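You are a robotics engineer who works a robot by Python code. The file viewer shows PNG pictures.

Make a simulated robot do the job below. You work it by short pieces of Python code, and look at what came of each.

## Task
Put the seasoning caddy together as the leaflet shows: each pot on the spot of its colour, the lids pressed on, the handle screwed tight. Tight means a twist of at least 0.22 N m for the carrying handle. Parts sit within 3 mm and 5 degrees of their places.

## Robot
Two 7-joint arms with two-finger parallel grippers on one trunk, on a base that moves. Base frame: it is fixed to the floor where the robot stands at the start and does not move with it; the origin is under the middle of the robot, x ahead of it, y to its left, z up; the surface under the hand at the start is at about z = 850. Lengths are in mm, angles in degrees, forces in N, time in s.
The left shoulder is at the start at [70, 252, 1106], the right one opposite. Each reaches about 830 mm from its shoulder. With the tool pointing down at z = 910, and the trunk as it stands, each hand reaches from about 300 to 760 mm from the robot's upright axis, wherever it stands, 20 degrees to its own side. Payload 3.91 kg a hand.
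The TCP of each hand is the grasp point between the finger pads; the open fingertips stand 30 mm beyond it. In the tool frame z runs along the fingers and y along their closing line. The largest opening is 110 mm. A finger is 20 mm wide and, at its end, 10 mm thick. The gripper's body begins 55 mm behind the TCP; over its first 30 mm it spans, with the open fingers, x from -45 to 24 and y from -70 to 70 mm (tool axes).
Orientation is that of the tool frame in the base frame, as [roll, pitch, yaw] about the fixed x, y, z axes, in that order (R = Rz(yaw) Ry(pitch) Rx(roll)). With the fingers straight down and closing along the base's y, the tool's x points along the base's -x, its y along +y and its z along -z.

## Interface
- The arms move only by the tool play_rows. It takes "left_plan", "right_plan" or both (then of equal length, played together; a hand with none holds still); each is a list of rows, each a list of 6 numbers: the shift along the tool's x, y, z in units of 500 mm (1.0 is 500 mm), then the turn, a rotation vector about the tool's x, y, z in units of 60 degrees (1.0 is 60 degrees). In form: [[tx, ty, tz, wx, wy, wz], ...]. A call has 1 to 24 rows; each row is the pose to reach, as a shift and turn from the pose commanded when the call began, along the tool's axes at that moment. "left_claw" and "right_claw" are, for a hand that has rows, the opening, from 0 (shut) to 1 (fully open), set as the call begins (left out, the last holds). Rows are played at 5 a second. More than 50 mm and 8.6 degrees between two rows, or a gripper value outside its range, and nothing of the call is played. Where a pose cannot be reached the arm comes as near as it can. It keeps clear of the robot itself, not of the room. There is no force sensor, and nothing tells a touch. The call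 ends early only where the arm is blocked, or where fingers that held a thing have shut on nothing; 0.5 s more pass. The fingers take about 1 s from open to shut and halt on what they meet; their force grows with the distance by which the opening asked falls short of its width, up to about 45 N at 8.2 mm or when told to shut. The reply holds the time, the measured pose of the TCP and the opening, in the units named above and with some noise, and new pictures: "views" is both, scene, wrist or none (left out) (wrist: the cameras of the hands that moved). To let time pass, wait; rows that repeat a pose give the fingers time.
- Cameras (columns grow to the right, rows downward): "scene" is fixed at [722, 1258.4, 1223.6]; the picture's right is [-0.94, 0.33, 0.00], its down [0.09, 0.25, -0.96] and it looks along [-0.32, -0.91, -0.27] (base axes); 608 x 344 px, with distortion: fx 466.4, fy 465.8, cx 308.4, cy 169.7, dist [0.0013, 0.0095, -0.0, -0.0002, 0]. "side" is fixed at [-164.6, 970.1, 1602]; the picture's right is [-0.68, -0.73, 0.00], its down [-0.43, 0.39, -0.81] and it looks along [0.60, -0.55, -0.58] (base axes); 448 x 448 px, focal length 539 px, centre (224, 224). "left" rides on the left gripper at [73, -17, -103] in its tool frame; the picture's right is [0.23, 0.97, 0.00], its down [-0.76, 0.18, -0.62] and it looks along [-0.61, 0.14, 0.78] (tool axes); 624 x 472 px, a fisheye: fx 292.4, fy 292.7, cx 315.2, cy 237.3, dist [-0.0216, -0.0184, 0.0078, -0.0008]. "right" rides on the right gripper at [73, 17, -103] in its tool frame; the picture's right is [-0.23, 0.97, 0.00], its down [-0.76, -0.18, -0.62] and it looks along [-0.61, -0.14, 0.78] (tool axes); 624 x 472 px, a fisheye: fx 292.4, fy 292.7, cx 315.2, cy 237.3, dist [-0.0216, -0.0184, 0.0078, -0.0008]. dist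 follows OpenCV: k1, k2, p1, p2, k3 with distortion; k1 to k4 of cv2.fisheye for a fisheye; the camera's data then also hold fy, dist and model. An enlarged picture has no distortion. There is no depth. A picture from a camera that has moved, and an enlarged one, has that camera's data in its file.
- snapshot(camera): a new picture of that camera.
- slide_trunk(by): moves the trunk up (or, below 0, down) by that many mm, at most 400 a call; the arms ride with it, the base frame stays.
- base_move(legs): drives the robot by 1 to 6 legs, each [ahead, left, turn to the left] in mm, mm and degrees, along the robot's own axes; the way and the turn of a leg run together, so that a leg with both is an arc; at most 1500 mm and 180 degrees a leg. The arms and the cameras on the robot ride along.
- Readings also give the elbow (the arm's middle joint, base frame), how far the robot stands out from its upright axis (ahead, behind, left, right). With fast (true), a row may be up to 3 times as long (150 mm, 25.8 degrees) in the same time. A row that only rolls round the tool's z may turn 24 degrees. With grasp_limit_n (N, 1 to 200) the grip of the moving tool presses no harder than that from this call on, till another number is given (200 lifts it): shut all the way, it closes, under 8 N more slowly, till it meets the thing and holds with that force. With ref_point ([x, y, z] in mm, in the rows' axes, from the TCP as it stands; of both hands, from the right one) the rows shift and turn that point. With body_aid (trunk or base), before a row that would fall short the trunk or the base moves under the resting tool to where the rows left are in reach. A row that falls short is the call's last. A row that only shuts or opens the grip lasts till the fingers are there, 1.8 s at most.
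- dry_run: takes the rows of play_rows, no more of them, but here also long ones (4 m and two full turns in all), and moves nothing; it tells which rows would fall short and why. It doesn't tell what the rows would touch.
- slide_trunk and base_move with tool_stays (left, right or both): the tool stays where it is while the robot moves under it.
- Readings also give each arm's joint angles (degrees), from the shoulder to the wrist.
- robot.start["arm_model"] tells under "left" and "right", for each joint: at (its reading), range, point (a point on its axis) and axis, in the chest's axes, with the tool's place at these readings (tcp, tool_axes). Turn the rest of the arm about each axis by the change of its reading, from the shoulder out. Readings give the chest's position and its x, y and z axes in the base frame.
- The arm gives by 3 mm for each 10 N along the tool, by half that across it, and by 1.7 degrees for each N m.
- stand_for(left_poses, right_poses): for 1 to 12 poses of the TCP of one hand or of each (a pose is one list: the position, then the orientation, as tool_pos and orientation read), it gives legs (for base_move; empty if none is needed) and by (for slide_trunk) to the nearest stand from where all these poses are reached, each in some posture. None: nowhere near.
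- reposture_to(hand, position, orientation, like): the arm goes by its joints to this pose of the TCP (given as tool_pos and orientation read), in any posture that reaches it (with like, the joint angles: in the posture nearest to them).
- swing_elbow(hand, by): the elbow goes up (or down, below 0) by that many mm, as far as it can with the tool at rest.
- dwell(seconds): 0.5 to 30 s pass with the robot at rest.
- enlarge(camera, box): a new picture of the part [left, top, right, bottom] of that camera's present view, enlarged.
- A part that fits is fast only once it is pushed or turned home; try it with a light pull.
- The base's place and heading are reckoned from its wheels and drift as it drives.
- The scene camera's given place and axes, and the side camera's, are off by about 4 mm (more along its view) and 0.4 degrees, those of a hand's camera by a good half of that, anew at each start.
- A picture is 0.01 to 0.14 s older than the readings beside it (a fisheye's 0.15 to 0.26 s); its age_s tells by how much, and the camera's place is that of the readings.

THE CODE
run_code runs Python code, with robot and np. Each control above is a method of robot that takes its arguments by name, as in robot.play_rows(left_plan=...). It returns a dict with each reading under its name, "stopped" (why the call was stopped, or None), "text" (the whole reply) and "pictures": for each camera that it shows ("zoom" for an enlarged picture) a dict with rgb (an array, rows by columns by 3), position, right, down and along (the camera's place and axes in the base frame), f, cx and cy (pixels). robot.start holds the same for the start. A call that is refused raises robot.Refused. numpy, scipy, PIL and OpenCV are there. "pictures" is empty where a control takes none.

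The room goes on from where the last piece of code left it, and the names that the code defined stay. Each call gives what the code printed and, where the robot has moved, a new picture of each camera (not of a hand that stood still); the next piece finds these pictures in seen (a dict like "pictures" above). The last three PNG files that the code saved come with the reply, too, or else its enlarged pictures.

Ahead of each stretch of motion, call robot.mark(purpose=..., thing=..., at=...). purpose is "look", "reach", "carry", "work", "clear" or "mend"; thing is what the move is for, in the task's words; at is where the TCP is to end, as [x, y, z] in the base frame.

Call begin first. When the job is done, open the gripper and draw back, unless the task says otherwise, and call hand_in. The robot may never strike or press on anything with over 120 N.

Request:
begin()

```text
The code runs in /workdir/runs/start0.
clock: 0.0
left_tool_pos: [317.7, 433.8, 1105.4]
left_orientation: [179.9, 0.0, -179.8]
left_width: 110.1
left_joint angles: [54.6, 113.0, -2.0, 122.6, 121.1, -98.3, 29.3]
left_elbow: [42.6, 559.9, 1235.8]
right_tool_pos: [365.1, 25.0, 1169.4]
right_orientation: [180.0, 0.1, 180.0]
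right_width: 110.1
right_joint angles: [136.5, 4.1, -62.9, 95.1, 111.6, -115.2, 100.0]
right_elbow: [383.9, -246.5, 1218.8]
trunk travel left (down, up): [-370.0, 144.0]
robot x, y, heading: [-0.7, 2.1, -0.2]
stands out: [452.0, 301.0, 637.0, 322.0]
chest position: [52.0, -0.5, 1116.5]
chest axes: [[0.8719, 0.0, -0.4898], [0.0, 1.0, 0.0], [0.4898, 0.0, 0.8719]]
at 0 s; pictures: scene, right, left, side
```

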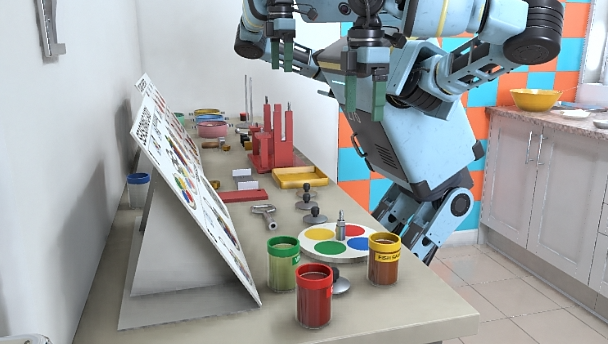

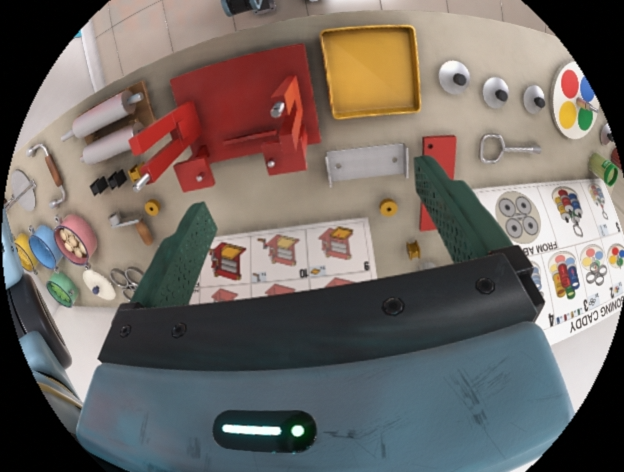

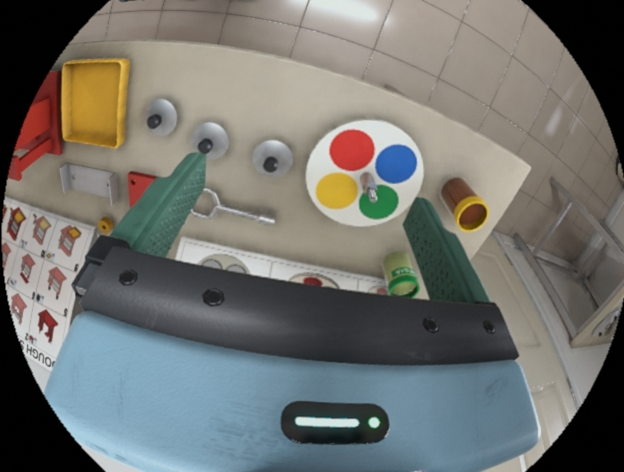

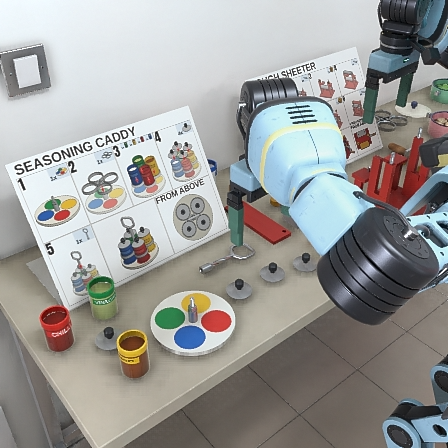

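```python
from PIL import Image
import cv2
def save(p,name):
    Image.fromarray(p['rgb']).save(name)
r=robot.enlarge(camera="side", box=[0,100,240,320]); print(r['text']); save(r['pictures']['zoom'],'a.png')
r=robot.enlarge(camera="side", box=[10,140,130,260]); save(r['pictures']['zoom'],'b.png')
r=robot.enlarge(camera="side", box=[100,110,220,230]); save(r['pictures']['zoom'],'c.png')
print({k:v for k,v in r['pictures']['zoom'].items() if k!='rgb'}, r['pictures']['zoom']['rgb'].shape)
print(robot.start.keys())
print(robot.start['arm_model'])
```

```text
1.87 times; it has an f, cx and cy of its own
{'position': array([-164.6,  970.1, 1602. ]), 'right': array([-0.6799, -0.7333,  0.    ]), 'down': array([-0.4254,  0.3944, -0.8145]), 'along': array([ 0.5973, -0.5538, -0.5801]), 'f': 2012.6, 'cx': 462.9, 'cy': 425.6, 'age_s': 0.036} (448, 448, 3)
dict_keys(['stopped', 'text', 'clock', 'left_tool_pos', 'left_orientation', 'left_width', 'left_joint angles', 'left_elbow', 'right_tool_pos', 'right_orientation', 'right_width', 'right_joint angles', 'right_elbow', 'trunk travel left (down, up)', 'robot x, y, heading', 'stands out', 'chest position', 'chest axes', 'pictures', 'arm_model'])
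{'left': {'at': [54.59, 113.0, -2.04, 122.62, 121.12, -98.26, 29.32], 'range': [[-66.0, 170.0], [-23.0, 147.0], [-147.0, 147.0], [2.0, 144.0], [-164.0, 164.0], [-115.0, 115.0], [-172.0, 172.0]], 'point': [[20.0, 182.0, 0.0], [20.0, 252.0, 0.0], [-11.8, 343.9, 22.6], [-67.8, 558.8, 99.2], [1.0, 534.6, 171.7], [143.4, 433.4, 286.1], [170.4, 433.4, 238.2]], 'axis': [[0.0, -1.0, 0.0], [0.5795, 0.0, 0.815], [0.3184, -0.9205, -0.2264], [0.7291, 0.3905, -0.5621], [-0.6819, 0.4844, -0.548], [-0.4267, -0.872, -0.2398], [-0.4899, 0.0, 0.8718]], 'slides': [False, False, False, False, False, False, False], 'tcp': [236.5, 433.4, 120.5], 'tool_axes': [[-0.8718, -0.0002, -0.4899], [-0.0002, 1.0, -0.0001], [0.4899, 0.0, -0.8718]]}, 'right': {'at': [136.51, 4.13, -62.95, 95.13, 111.62, -115.17, 100.01], 'range': [[-66.0, 170.0], [-23.0, 147.0], [-147.0, 147.0], [2.0, 144.0], [-164.0, 164.0], [-115.0, 115.0], [-172.0, 172.0]], 'point': [[20.0, -182.0, 0.0], [20.0, -252.0, 0.0], [88.5, -259.2, 72.2], [239.9, -249.3, 251.6], [225.6, -161.5, 303.0], [153.3, 24.7, 364.3], [180.3, 24.7, 316.4]], 'axis': [[0.0, -1.0, 0.0], [0.7255, 0.0, -0.6882], [0.6865, -0.0721, 0.7236], [-0.6687, -0.4536, 0.5892], [-0.3461, 0.8912, 0.2934], [0.8582, 0.1743, 0.4829], [0.4904, 0.0001, -0.8715]], 'slides': [False, False, False, False, False, False, False], 'tcp': [246.5, 24.7, 198.7], 'tool_axes': [[-0.8715, -0.0005, -0.4904], [-0.0005, 1.0, -0.0001], [0.4904, 0.0001, -0.8715]]}}
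at 0 s; pictures: a.png, b.png, c.png
```

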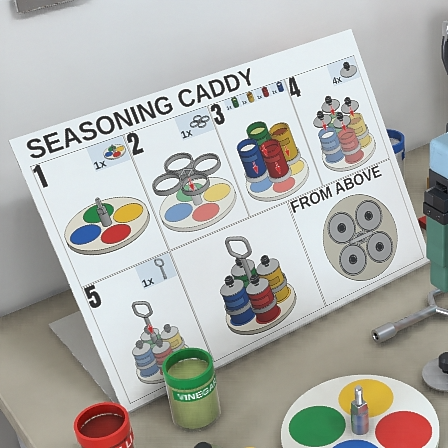

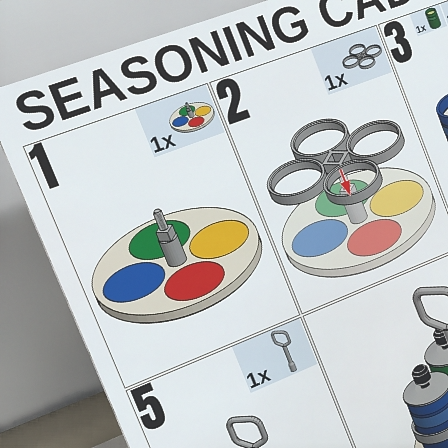

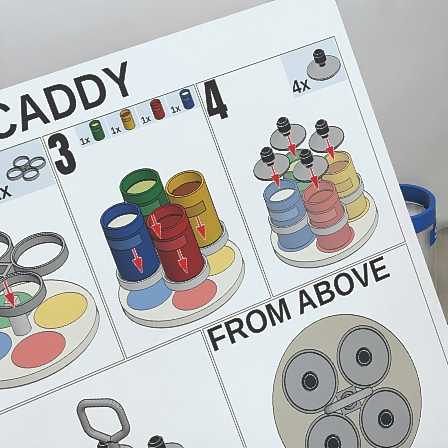

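```python
def zoom(cam,box,name=None,up=2):
    r=robot.enlarge(camera=cam, box=box); p=r['pictures']['zoom']
    if name:
        im=Image.fromarray(p['rgb']); im=im.resize((im.width*up,im.height*up),Image.LANCZOS); im.save(name)
    return p
z1=zoom('side',[70,150,145,225],'a.png')
z2=zoom('side',[45,220,130,305],'b.png')
z3=zoom('side',[355,85,440,170],'c.png')
```

```text
at 0 s; pictures: a.png, b.png, c.png
```

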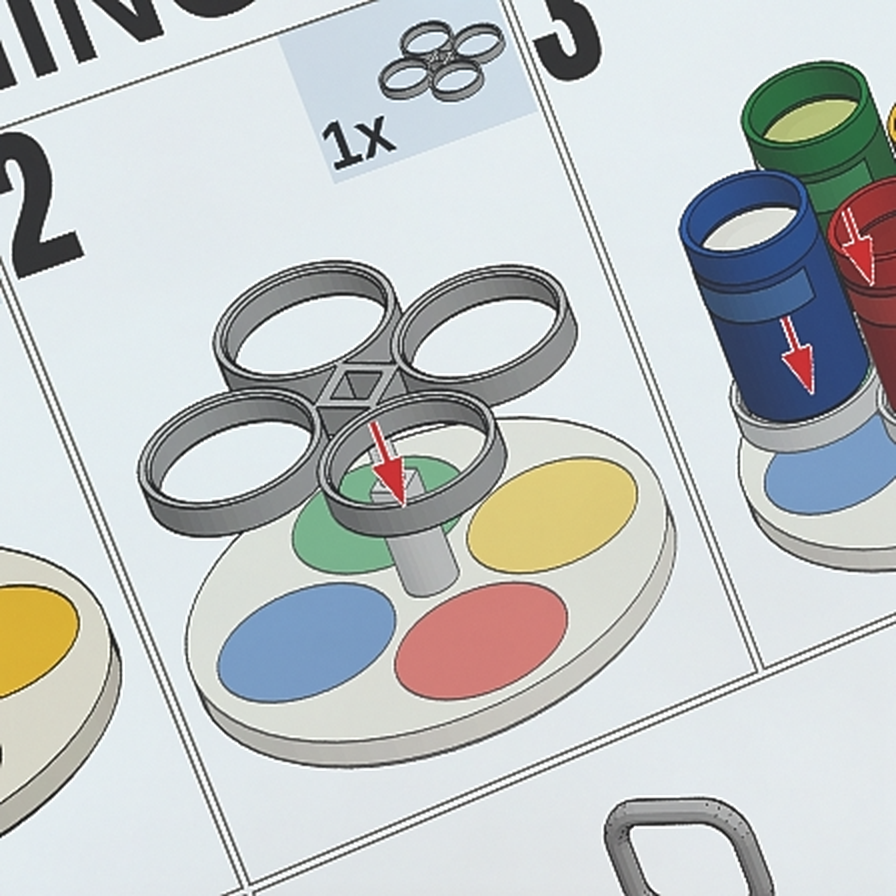

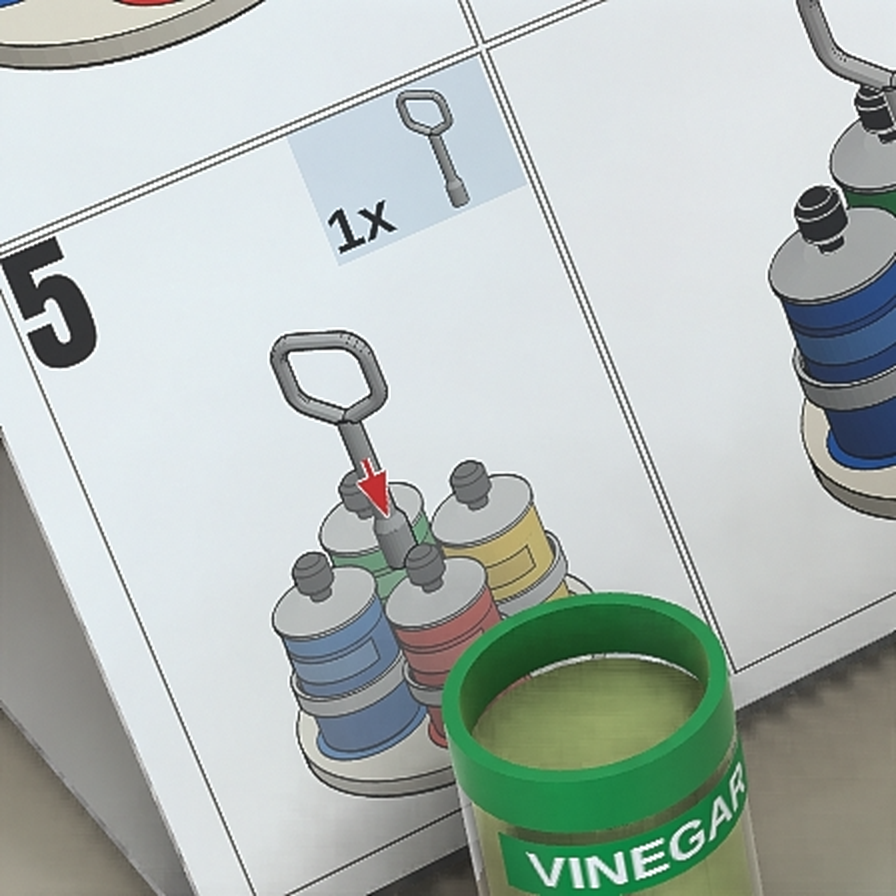

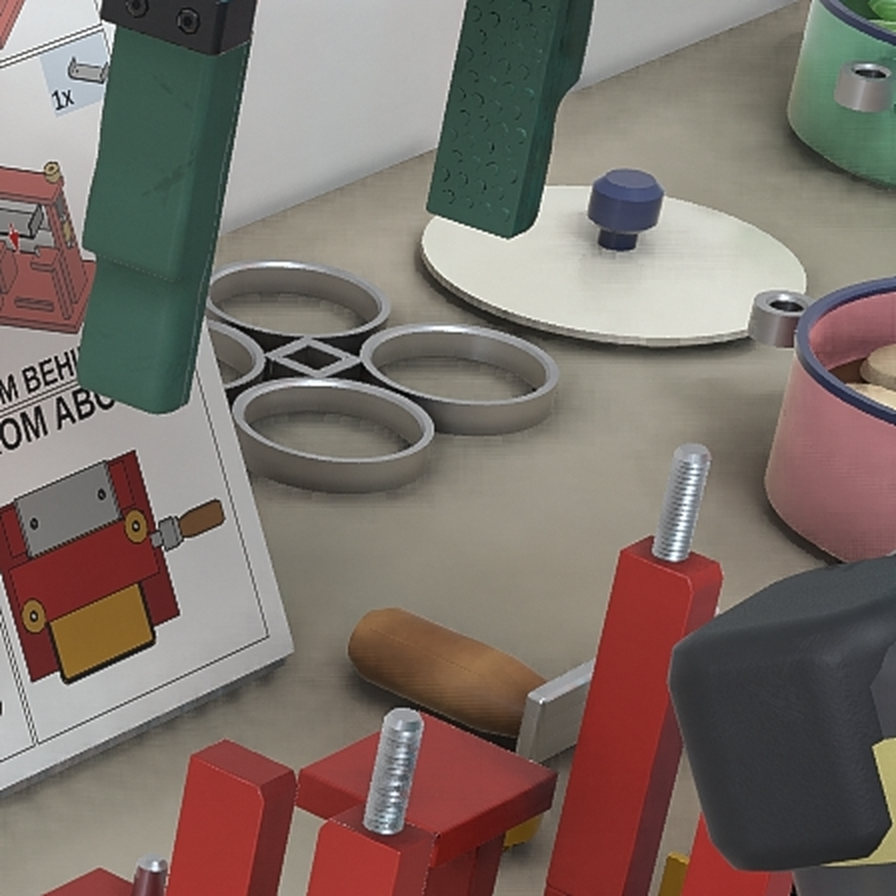

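```python
z4=zoom('side',[105,185,225,305],'a.png')
z5=zoom('side',[30,260,160,390],'b.png')
z6=zoom('side',[140,230,330,370],'c.png')
```

```text
at 0 s; pictures: a.png, b.png, c.png
```

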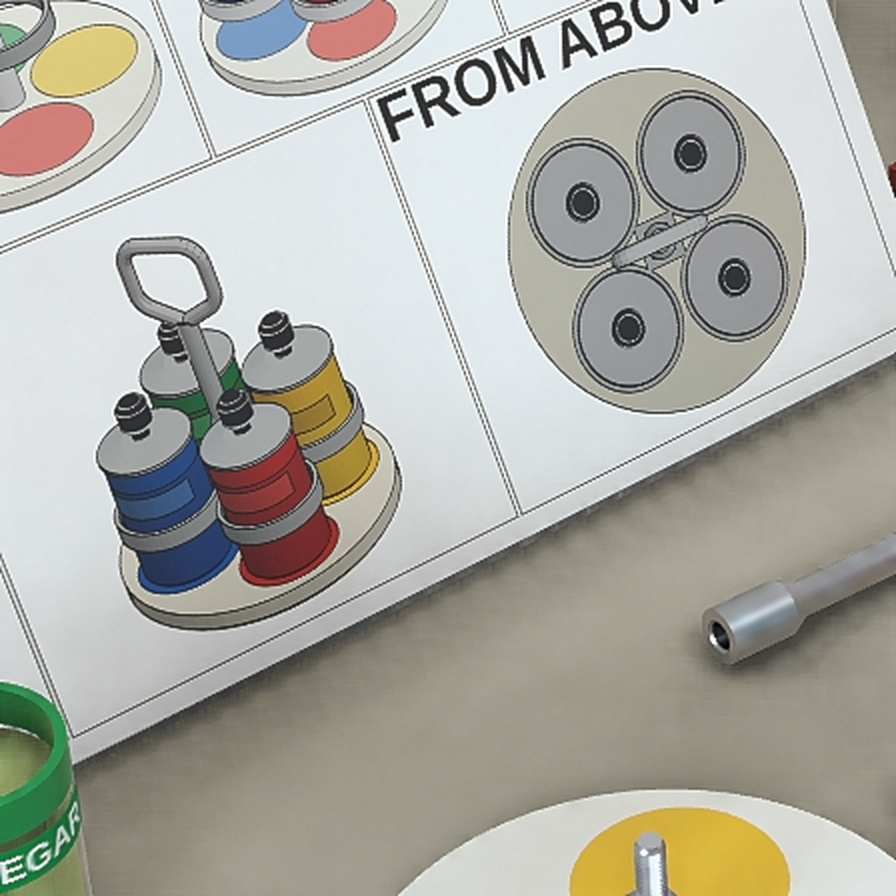

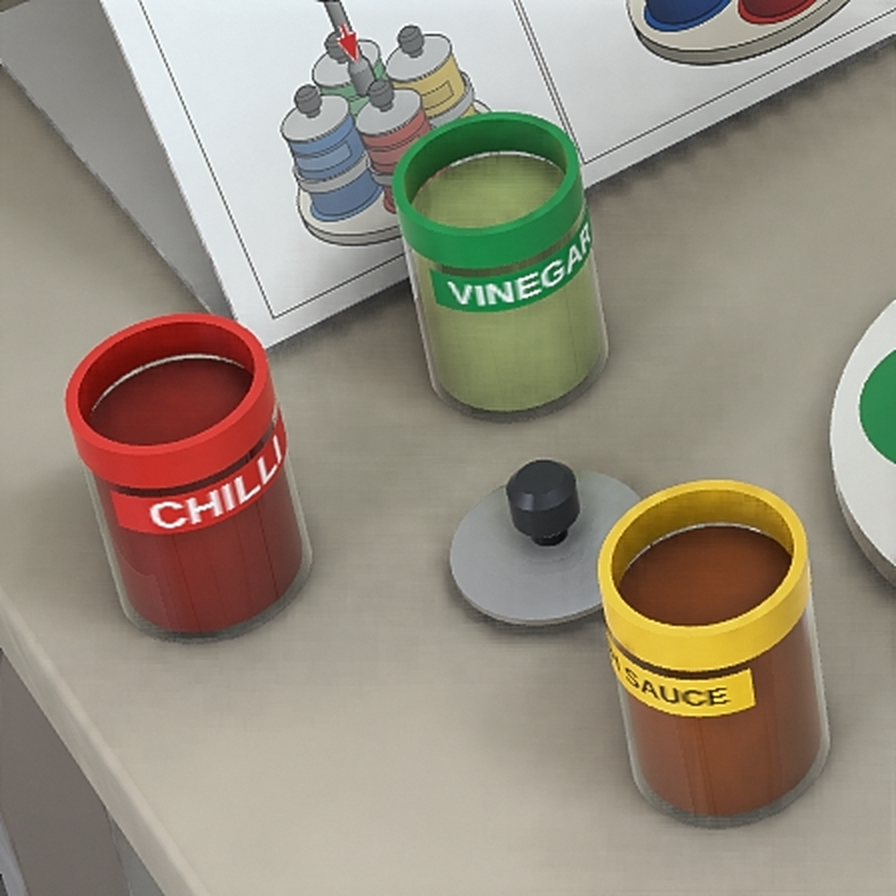

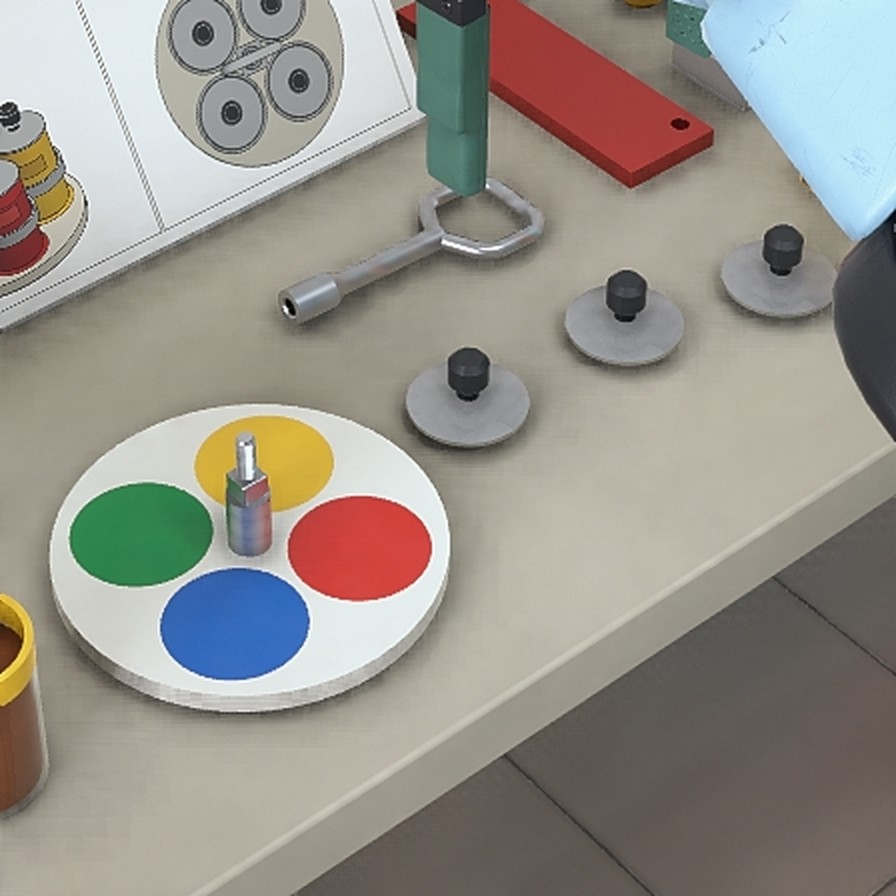

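```python
z7=zoom('scene',[245,190,425,335],'a.png')
z8=zoom('scene',[100,100,280,230],'b.png')
z9=zoom('right',[60,220,180,330],'c.png')
```

```text
at 0 s; pictures: a.png, b.png, c.png
```

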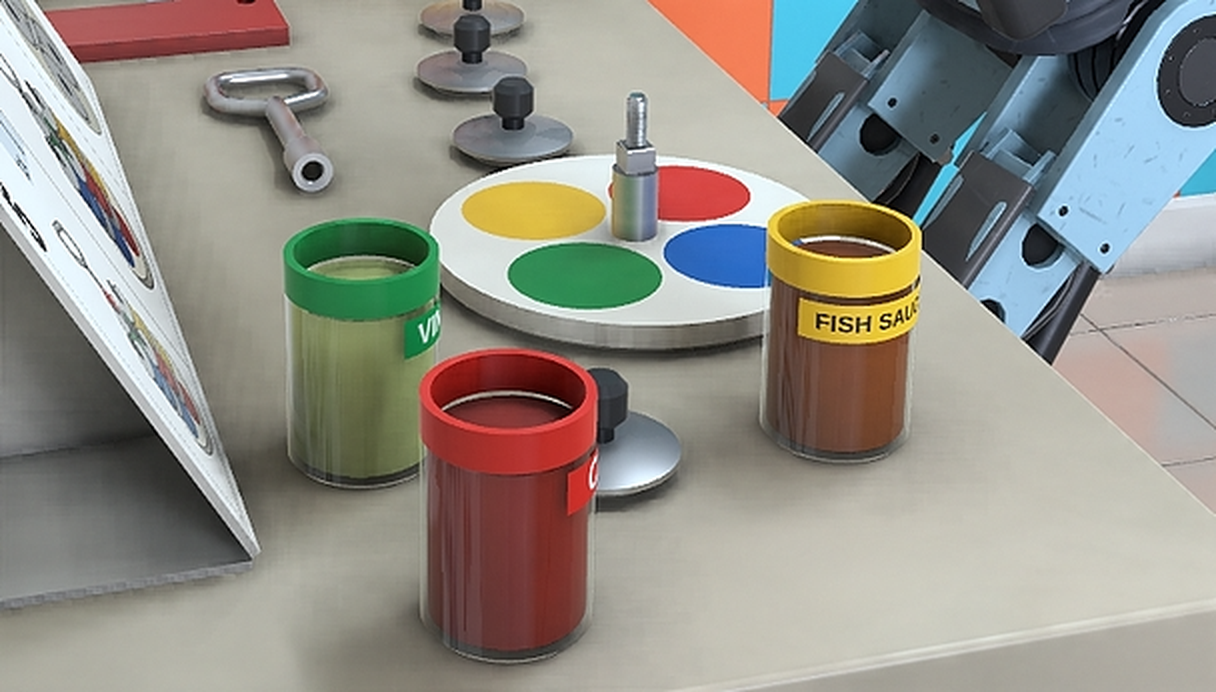

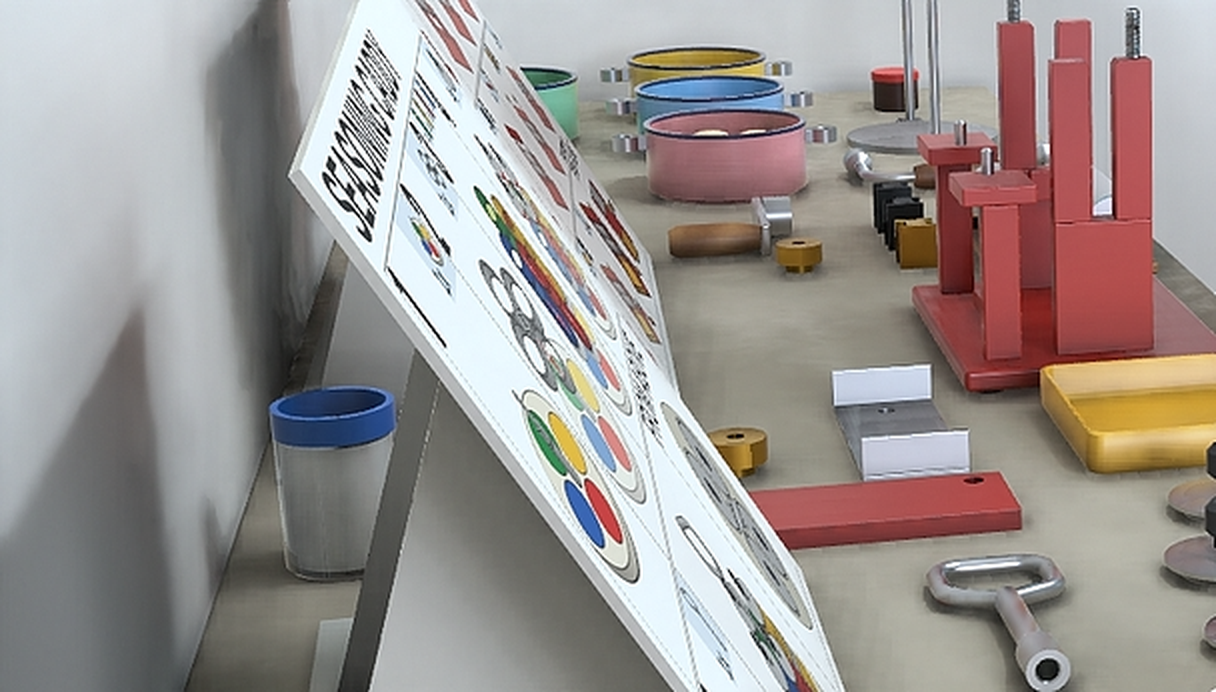

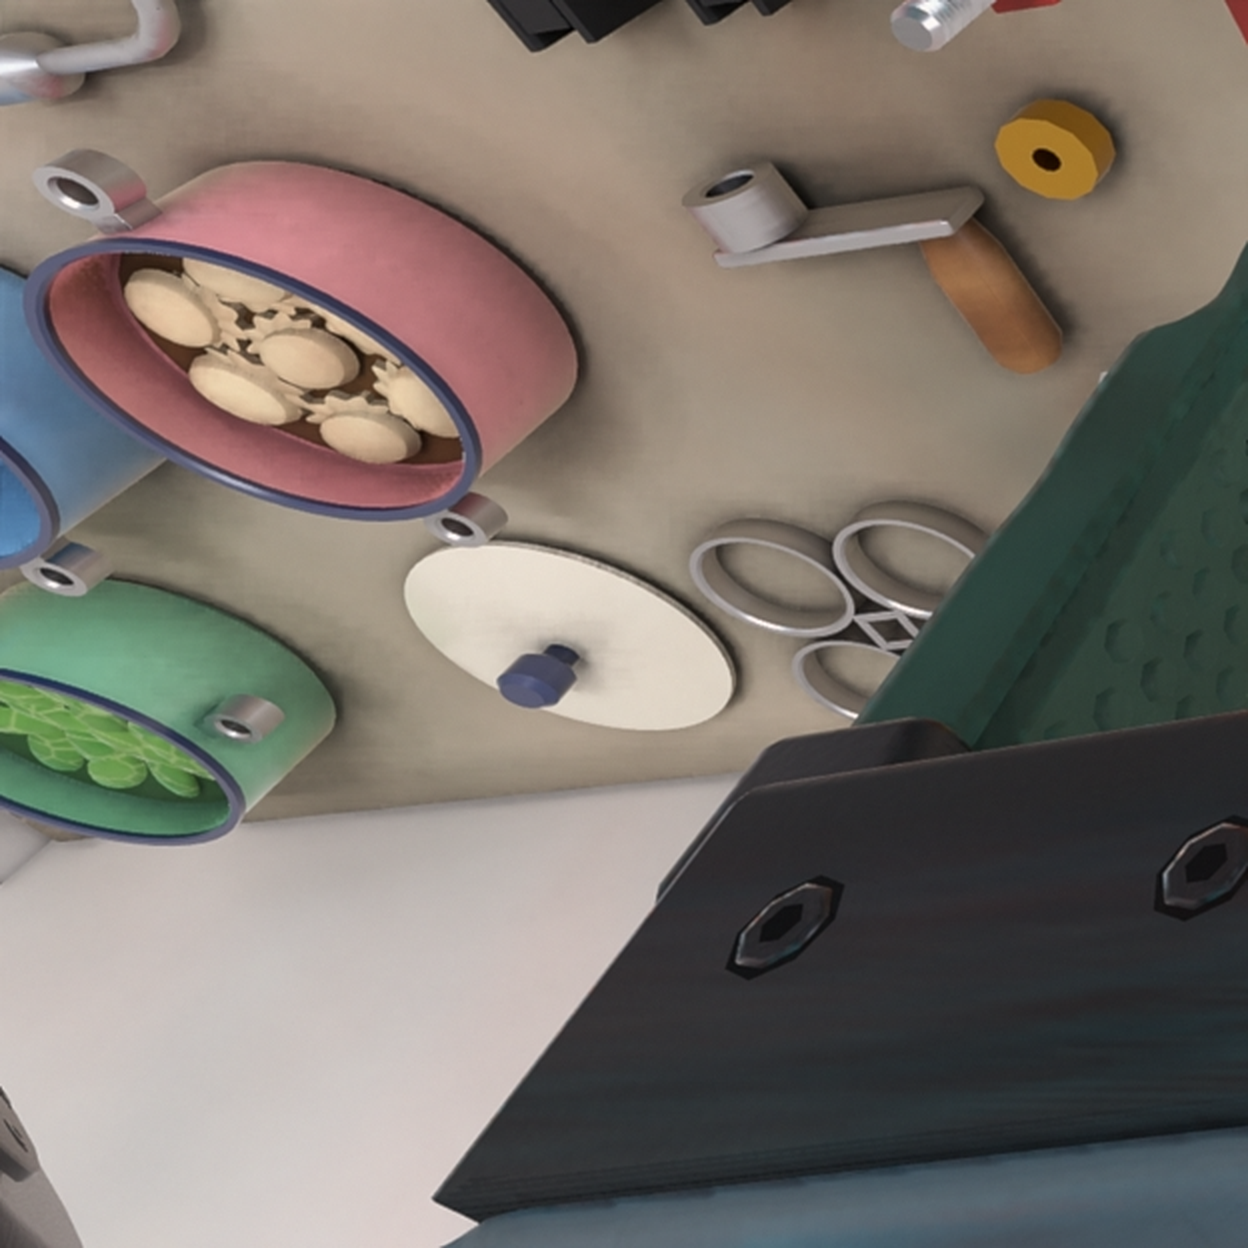

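```python
from scipy.spatial.transform import Rotation as Rot
from scipy.optimize import least_squares
np.set_printoptions(precision=2,suppress=True,linewidth=160)
def camR(p): return np.stack([p['right'],p['down'],p['along']],1).astype(float)
def ray(p,uv):
    uv=np.atleast_2d(np.array(uv,float))
    fx=p['f']; fy=p.get('fy',fx)
    K=np.array([[fx,0,p['cx']],[0,fy,p['cy']],[0,0,1]])
    if 'dist' in p and p['dist'] is not None:
        d=np.array(p['dist'],float)
        if len(d)==4: n=cv2.fisheye.undistortPoints(uv.reshape(-1,1,2),K,d).reshape(-1,2)
        else: n=cv2.undistortPoints(uv.reshape(-1,1,2),K,d).reshape(-1,2)
    else: n=(uv-[p['cx'],p['cy']])/[fx,fy]
    v=np.c_[n,np.ones(len(n))]@camR(p).T
    return v/np.linalg.norm(v,axis=1,keepdims=True)
def proj(p,X):
    X=np.atleast_2d(np.array(X,float)); c=(X-p['position'])@camR(p)
    fx=p['f']; fy=p.get('fy',fx)
    K=np.array([[fx,0,p['cx']],[0,fy,p['cy']],[0,0,1]])
    if 'dist' in p and p['dist'] is not None:
        d=np.array(p['dist'],float)
        if len(d)==4: return cv2.fisheye.projectPoints(c.reshape(-1,1,3),np.zeros(3),np.zeros(3),K,d)[0].reshape(-1,2)
        return cv2.projectPoints(c.reshape(-1,1,3),np.zeros(3),np.zeros(3),K,d)[0].reshape(-1,2)
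    return c[:,:2]/c[:,2:]*[fx,fy]+[p['cx'],p['cy']]
def onz(p,uv,z):
    v=ray(p,uv); o=np.array(p['position'],float)
    return np.squeeze(o+v*((z-o[2])/v[:,2:]))
def tri(*obs):
    A=np.zeros((3,3));b=np.zeros(3);L=[]
    for p,uv in obs:
        v=ray(p,uv)[0];o=np.array(p['position'],float);M=np.eye(3)-np.outer(v,v);A+=M;b+=M@o;L.append((M,o))
    X=np.linalg.solve(A,b)
    return X,[round(float(np.linalg.norm(M@(X-o))),1) for M,o in L]
def h(u,v,up=2): return ((u+0.5)/up-0.5,(v+0.5)/up-0.5)
P0=robot.start['pictures']
for k,p in P0.items(): print(k,{a:b for a,b in p.items() if a!='rgb'})
print({a:b for a,b in z9.items() if a!='rgb'})
print({a:b for a,b in z7.items() if a!='rgb'})
zl1=zoom('left',[295,105,435,235],'a.png')
zl2=zoom('left',[130,85,300,240],'b.png')
zl3=zoom('left',[370,165,510,305],'c.png')
print('stud top',tri((z6,h(246,437)),(z7,h(637,95))))
print('frame',tri((z3,h(314,356)),(z9,h(888,630))), onz(z3,h(314,356),862))
print('blue', onz(z8,h(332,402),925), onz(z8,h(338,565),850))
```

```text
scene {'position': array([ 722. , 1258.4, 1223.6]), 'right': array([-0.94,  0.33,  0.  ]), 'down': array([ 0.09,  0.25, -0.96]), 'along': array([-0.32, -0.91, -0.27]), 'f': 466.4, 'cx': 308.4, 'cy': 169.7, 'fy': 465.8, 'dist': array([ 0.  ,  0.01, -0.  , -0.  ,  0.  ]), 'model': 'radial', 'age_s': 0.018}
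right {'position': array([ 292.6,   42.9, 1270.8]), 'right': array([0.22, 0.97, 0.  ]), 'down': array([ 0.76, -0.18,  0.62]), 'along': array([ 0.61, -0.14, -0.78]), 'f': 292.4, 'cx': 315.2, 'cy': 237.3, 'fy': 292.7, 'dist': array([-0.02, -0.02,  0.01, -0.  ]), 'model': 'fisheye', 'age_s': 0.184}
left {'position': array([ 245.3,  416. , 1207.7]), 'right': array([-0.23,  0.97, -0.  ]), 'down': array([0.76, 0.18, 0.62]), 'along': array([ 0.61,  0.14, -0.78]), 'f': 292.4, 'cx': 315.2, 'cy': 237.3, 'fy': 292.7, 'dist': array([-0.02, -0.02,  0.01, -0.  ]), 'model': 'fisheye', 'age_s': 0.245}
side {'position': array([-164.6,  970.1, 1602. ]), 'right': array([-0.68, -0.73,  0.  ]), 'down': array([-0.43,  0.39, -0.81]), 'along': array([ 0.6 , -0.55, -0.58]), 'f': 539.1, 'cx': 224.0, 'cy': 224.0, 'age_s': 0.036}
{'position': array([ 292.6,   42.9, 1270.8]), 'right': array([0.22, 0.97, 0.  ]), 'down': array([ 0.76, -0.18,  0.62]), 'along': array([ 0.61, -0.14, -0.78]), 'f': 750.1, 'cx': 1000.7, 'cy': 161.9, 'age_s': 0.184}
{'position': array([ 722. , 1258.4, 1223.6]), 'right': array([-0.94,  0.33,  0.  ]), 'down': array([ 0.09,  0.25, -0.96]), 'along': array([-0.32, -0.91, -0.27]), 'f': 1111.0, 'cx': 240.5, 'cy': -48.6, 'age_s': 0.018}
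stud top (array([401.33, 524.54, 924.91]), [1.6, 1.6])
frame (array([ 661.42, -506.09,  869.43]), [3.9, 3.9]) [ 674.9  -522.85  862.  ]
blue [748.89 171.65 925.  ] [753.39 167.25 850.  ]
at 0 s; pictures: a.png, b.png, c.png
```

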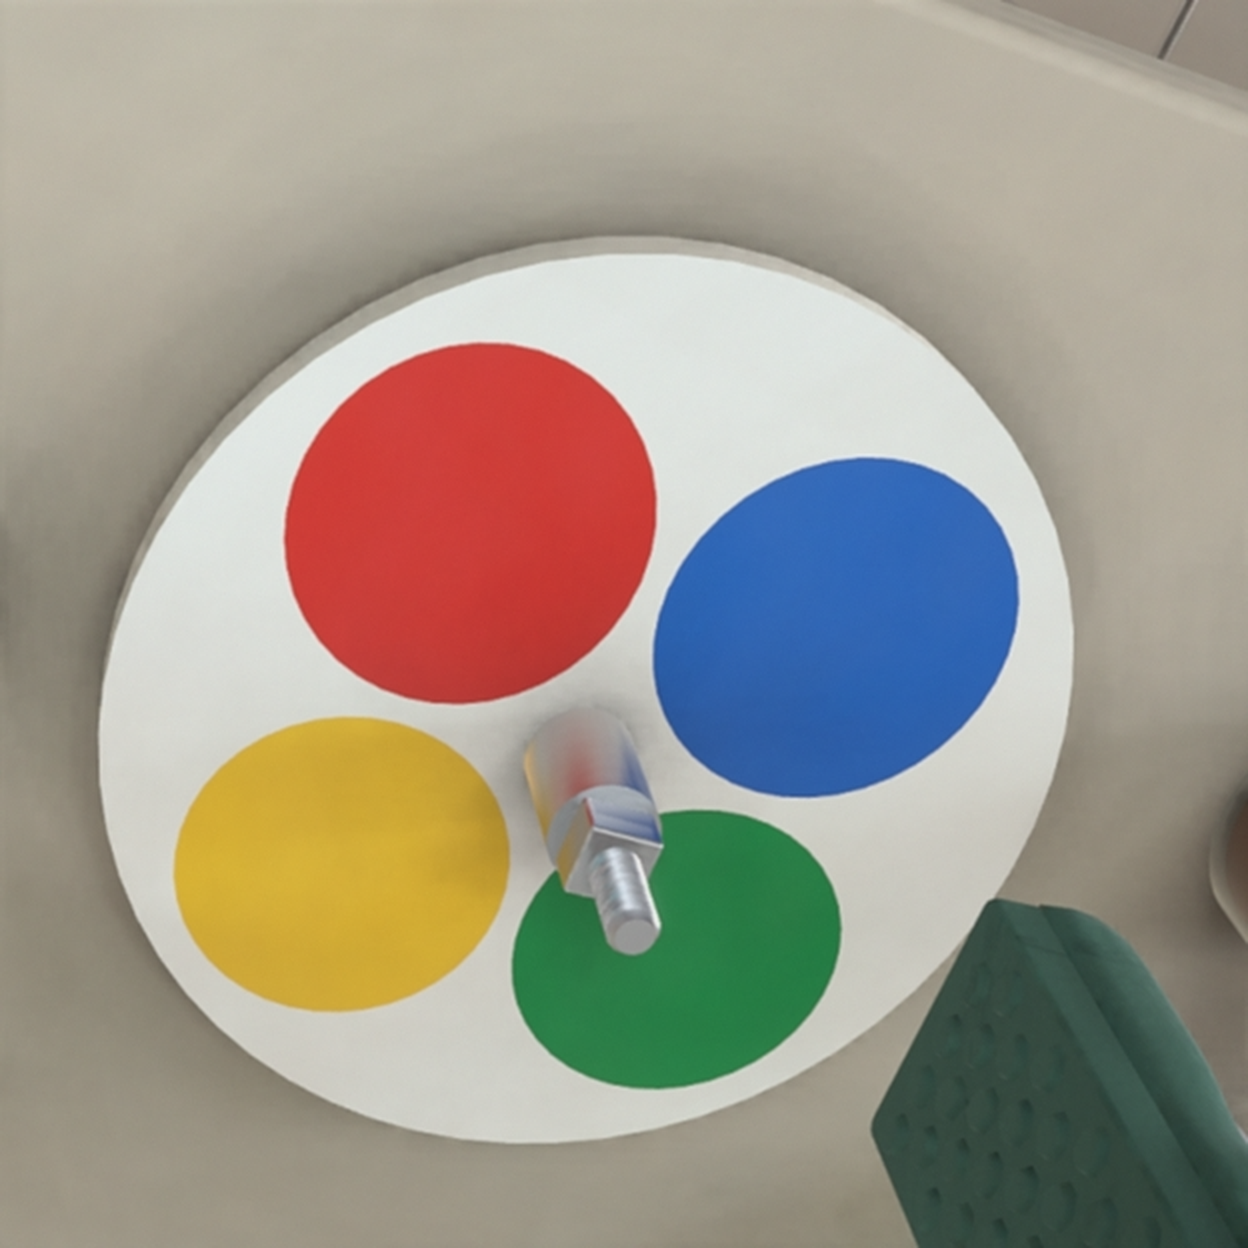

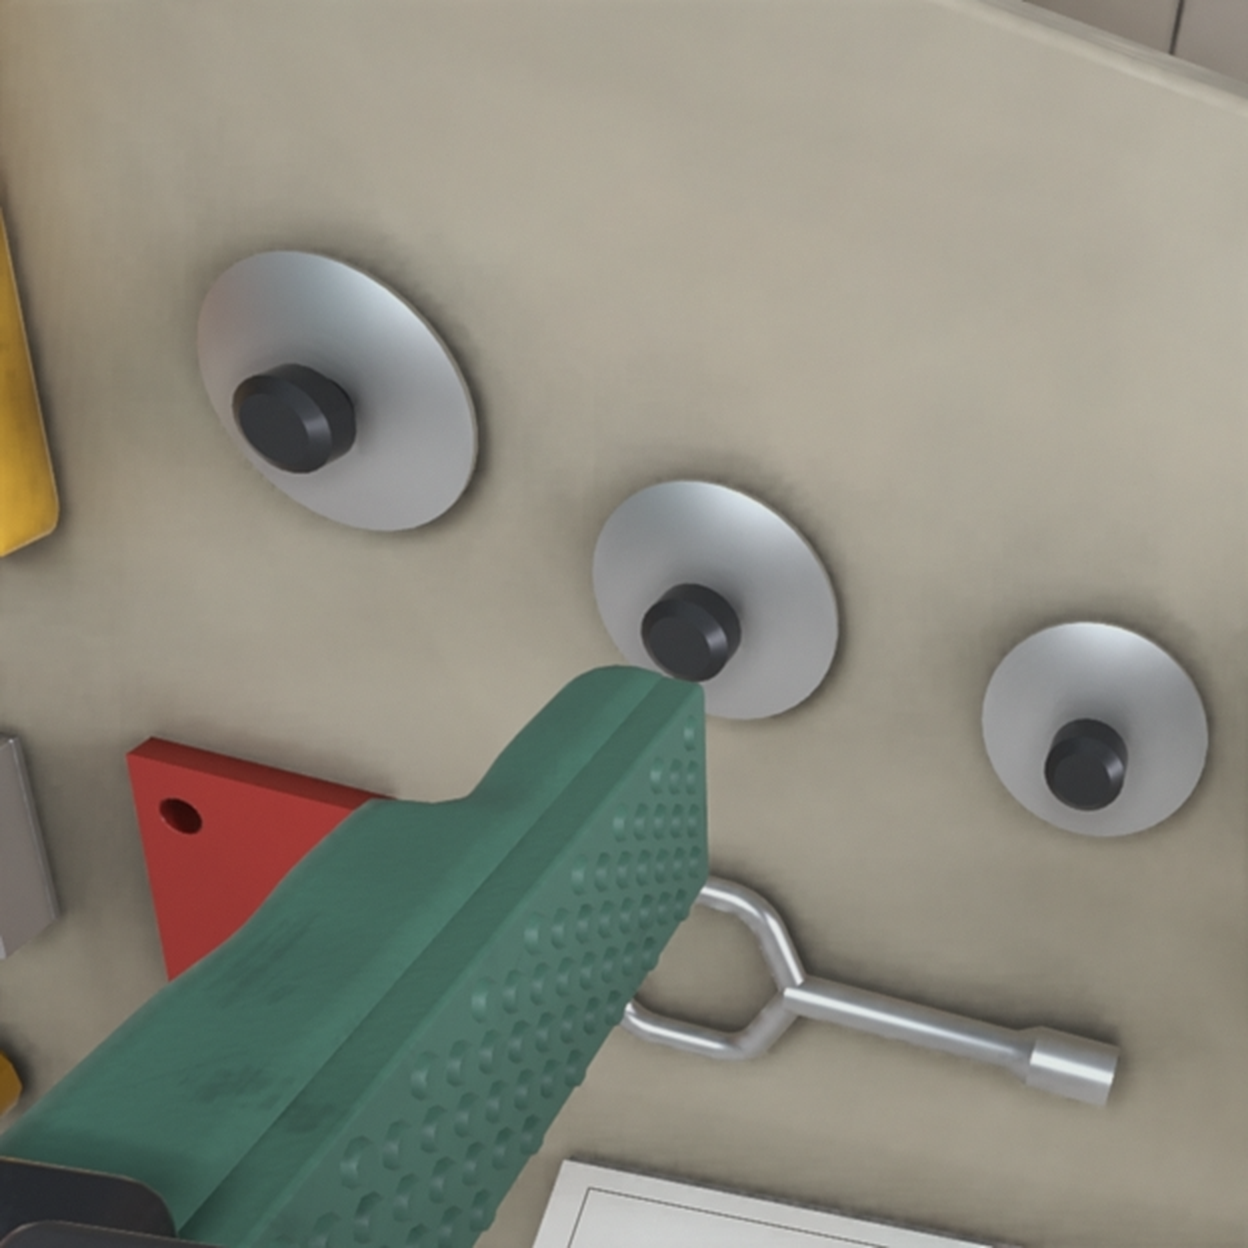

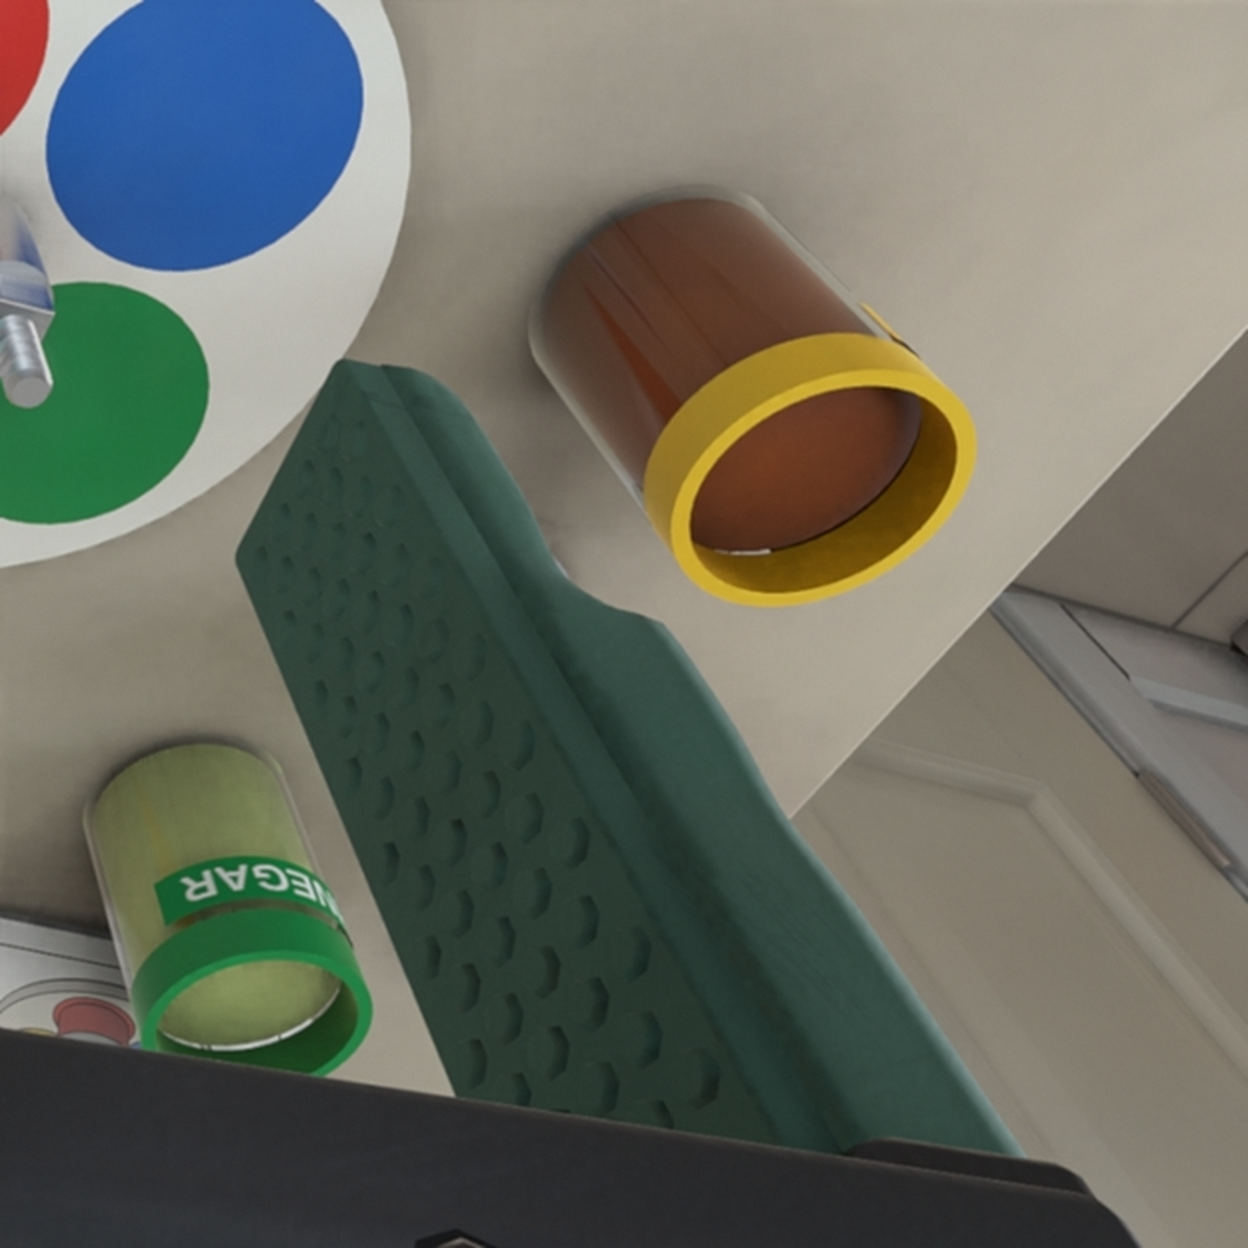

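```python
def fitcirc(P):
    P=np.asarray(P)[:,:2]
    A=np.c_[2*P,np.ones(len(P))];s=np.linalg.lstsq(A,(P**2).sum(1),rcond=None)[0]
    x0=[s[0],s[1],np.sqrt(s[2]+s[0]**2+s[1]**2)]
    r=least_squares(lambda x:np.linalg.norm(P-x[:2],axis=1)-x[2],x0,loss='soft_l1',f_scale=0.2)
    return r.x,np.median(np.abs(r.fun))
def blob(p,seed,tol=22):
    lab=cv2.cvtColor(p['rgb'],cv2.COLOR_RGB2LAB).astype(float)
    u,v=int(seed[0]),int(seed[1]); c=lab[v-2:v+3,u-2:u+3].mean((0,1))
    ch=np.linalg.norm(c[1:]-128)
    m=(np.linalg.norm(lab[...,1:]-c[1:],axis=2)<ch*0.5).astype(np.uint8)
    n,l=cv2.connectedComponents(m); m=(l==l[v,u]).astype(np.uint8)
    cs,_=cv2.findContours(m,cv2.RETR_EXTERNAL,cv2.CHAIN_APPROX_NONE)
    return max(cs,key=len).reshape(-1,2).astype(float)
seeds={'zl1':(zl1,dict(red=h(470,520),blue=h(840,620),yellow=h(340,860),green=h(720,980))),
 'z6':(z6,dict(red=h(360,548),blue=h(235,623),yellow=h(295,455),green=h(140,533)))}
for nm,(p,s) in seeds.items():
    for c,uv in s.items():
        print(nm,c,fitcirc(onz(p,blob(p,uv),862)))
print('stud',tri((z6,h(246,437)),(z7,h(637,95)),(zl1,h(633,935))))
print('lidA',tri((z6,h(468,355)),(z7,h(513,81)),(zl2,h(1084,783))))
print('lidB',tri((z6,h(626,277)),(z7,h(472,18)),(zl2,h(677,645))))
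print('lidC',tri((z6,h(783,231)),(zl2,h(272,425))))
print('lidD',tri((z5,h(543,479)),(z7,h(606,374))))
print('yellow top',tri((z5,h(704,553)),(z7,h(845,231)),(zl3,h(822,488))))
print('green top',tri((z5,h(488,175)),(z7,h(361,250))))
print('red top',tri((z5,h(170,386)),(z7,h(509,390))))
print('handle end',tri((z6,h(288,307)),(z7,h(313,172)),(zl2,h(1113,1075))))
zr1=zoom('right',[430,50,560,180],'a.png')
zs1=zoom('side',[190,140,240,190],'b.png')
zs2=zoom('side',[190,225,265,300],'c.png')
```

```text
zl1 red (array([366.65, 492.44,  28.76]), np.float64(0.07255860070765507))
zl1 blue (array([369.6 , 554.99,  28.71]), np.float64(0.07509635893645239))
zl1 yellow (array([429.27, 489.29,  28.8 ]), np.float64(0.08163067981447014))
zl1 green (array([432.3 , 552.12,  28.5 ]), np.float64(0.34844946896033235))
z6 red (array([376.17, 489.09,  28.31]), np.float64(0.2142968198061066))
z6 blue (array([379.06, 551.77,  28.37]), np.float64(0.2156896452401007))
z6 yellow (array([438.57, 484.93,  27.67]), np.float64(1.4017228269497188))
z6 green (array([441.75, 548.68,  28.32]), np.float64(0.20283363855346437))
stud (array([400.19, 522.35, 923.1 ]), [3.5, 1.0, 2.8])
lidA (array([404.84, 397.69, 886.7 ]), [3.8, 1.3, 3.0])
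lidB (array([393.69, 311.04, 887.23]), [4.4, 1.5, 3.6])
lidC (array([362.11, 243.94, 898.67]), [3.4, 3.4])
lidD (array([470.87, 662.56, 887.44]), [1.8, 1.8])
yellow top (array([387.11, 663.2 , 924.49]), [4.3, 1.5, 3.2])
green top (array([541.52, 628.34, 926.14]), [1.2, 1.2])
red top (array([528.55, 730.25, 925.55]), [1.3, 1.3])
handle end (array([500.61, 415.29, 863.27]), [4.4, 0.8, 3.8])
at 0 s; pictures: a.png, b.png, c.png
```

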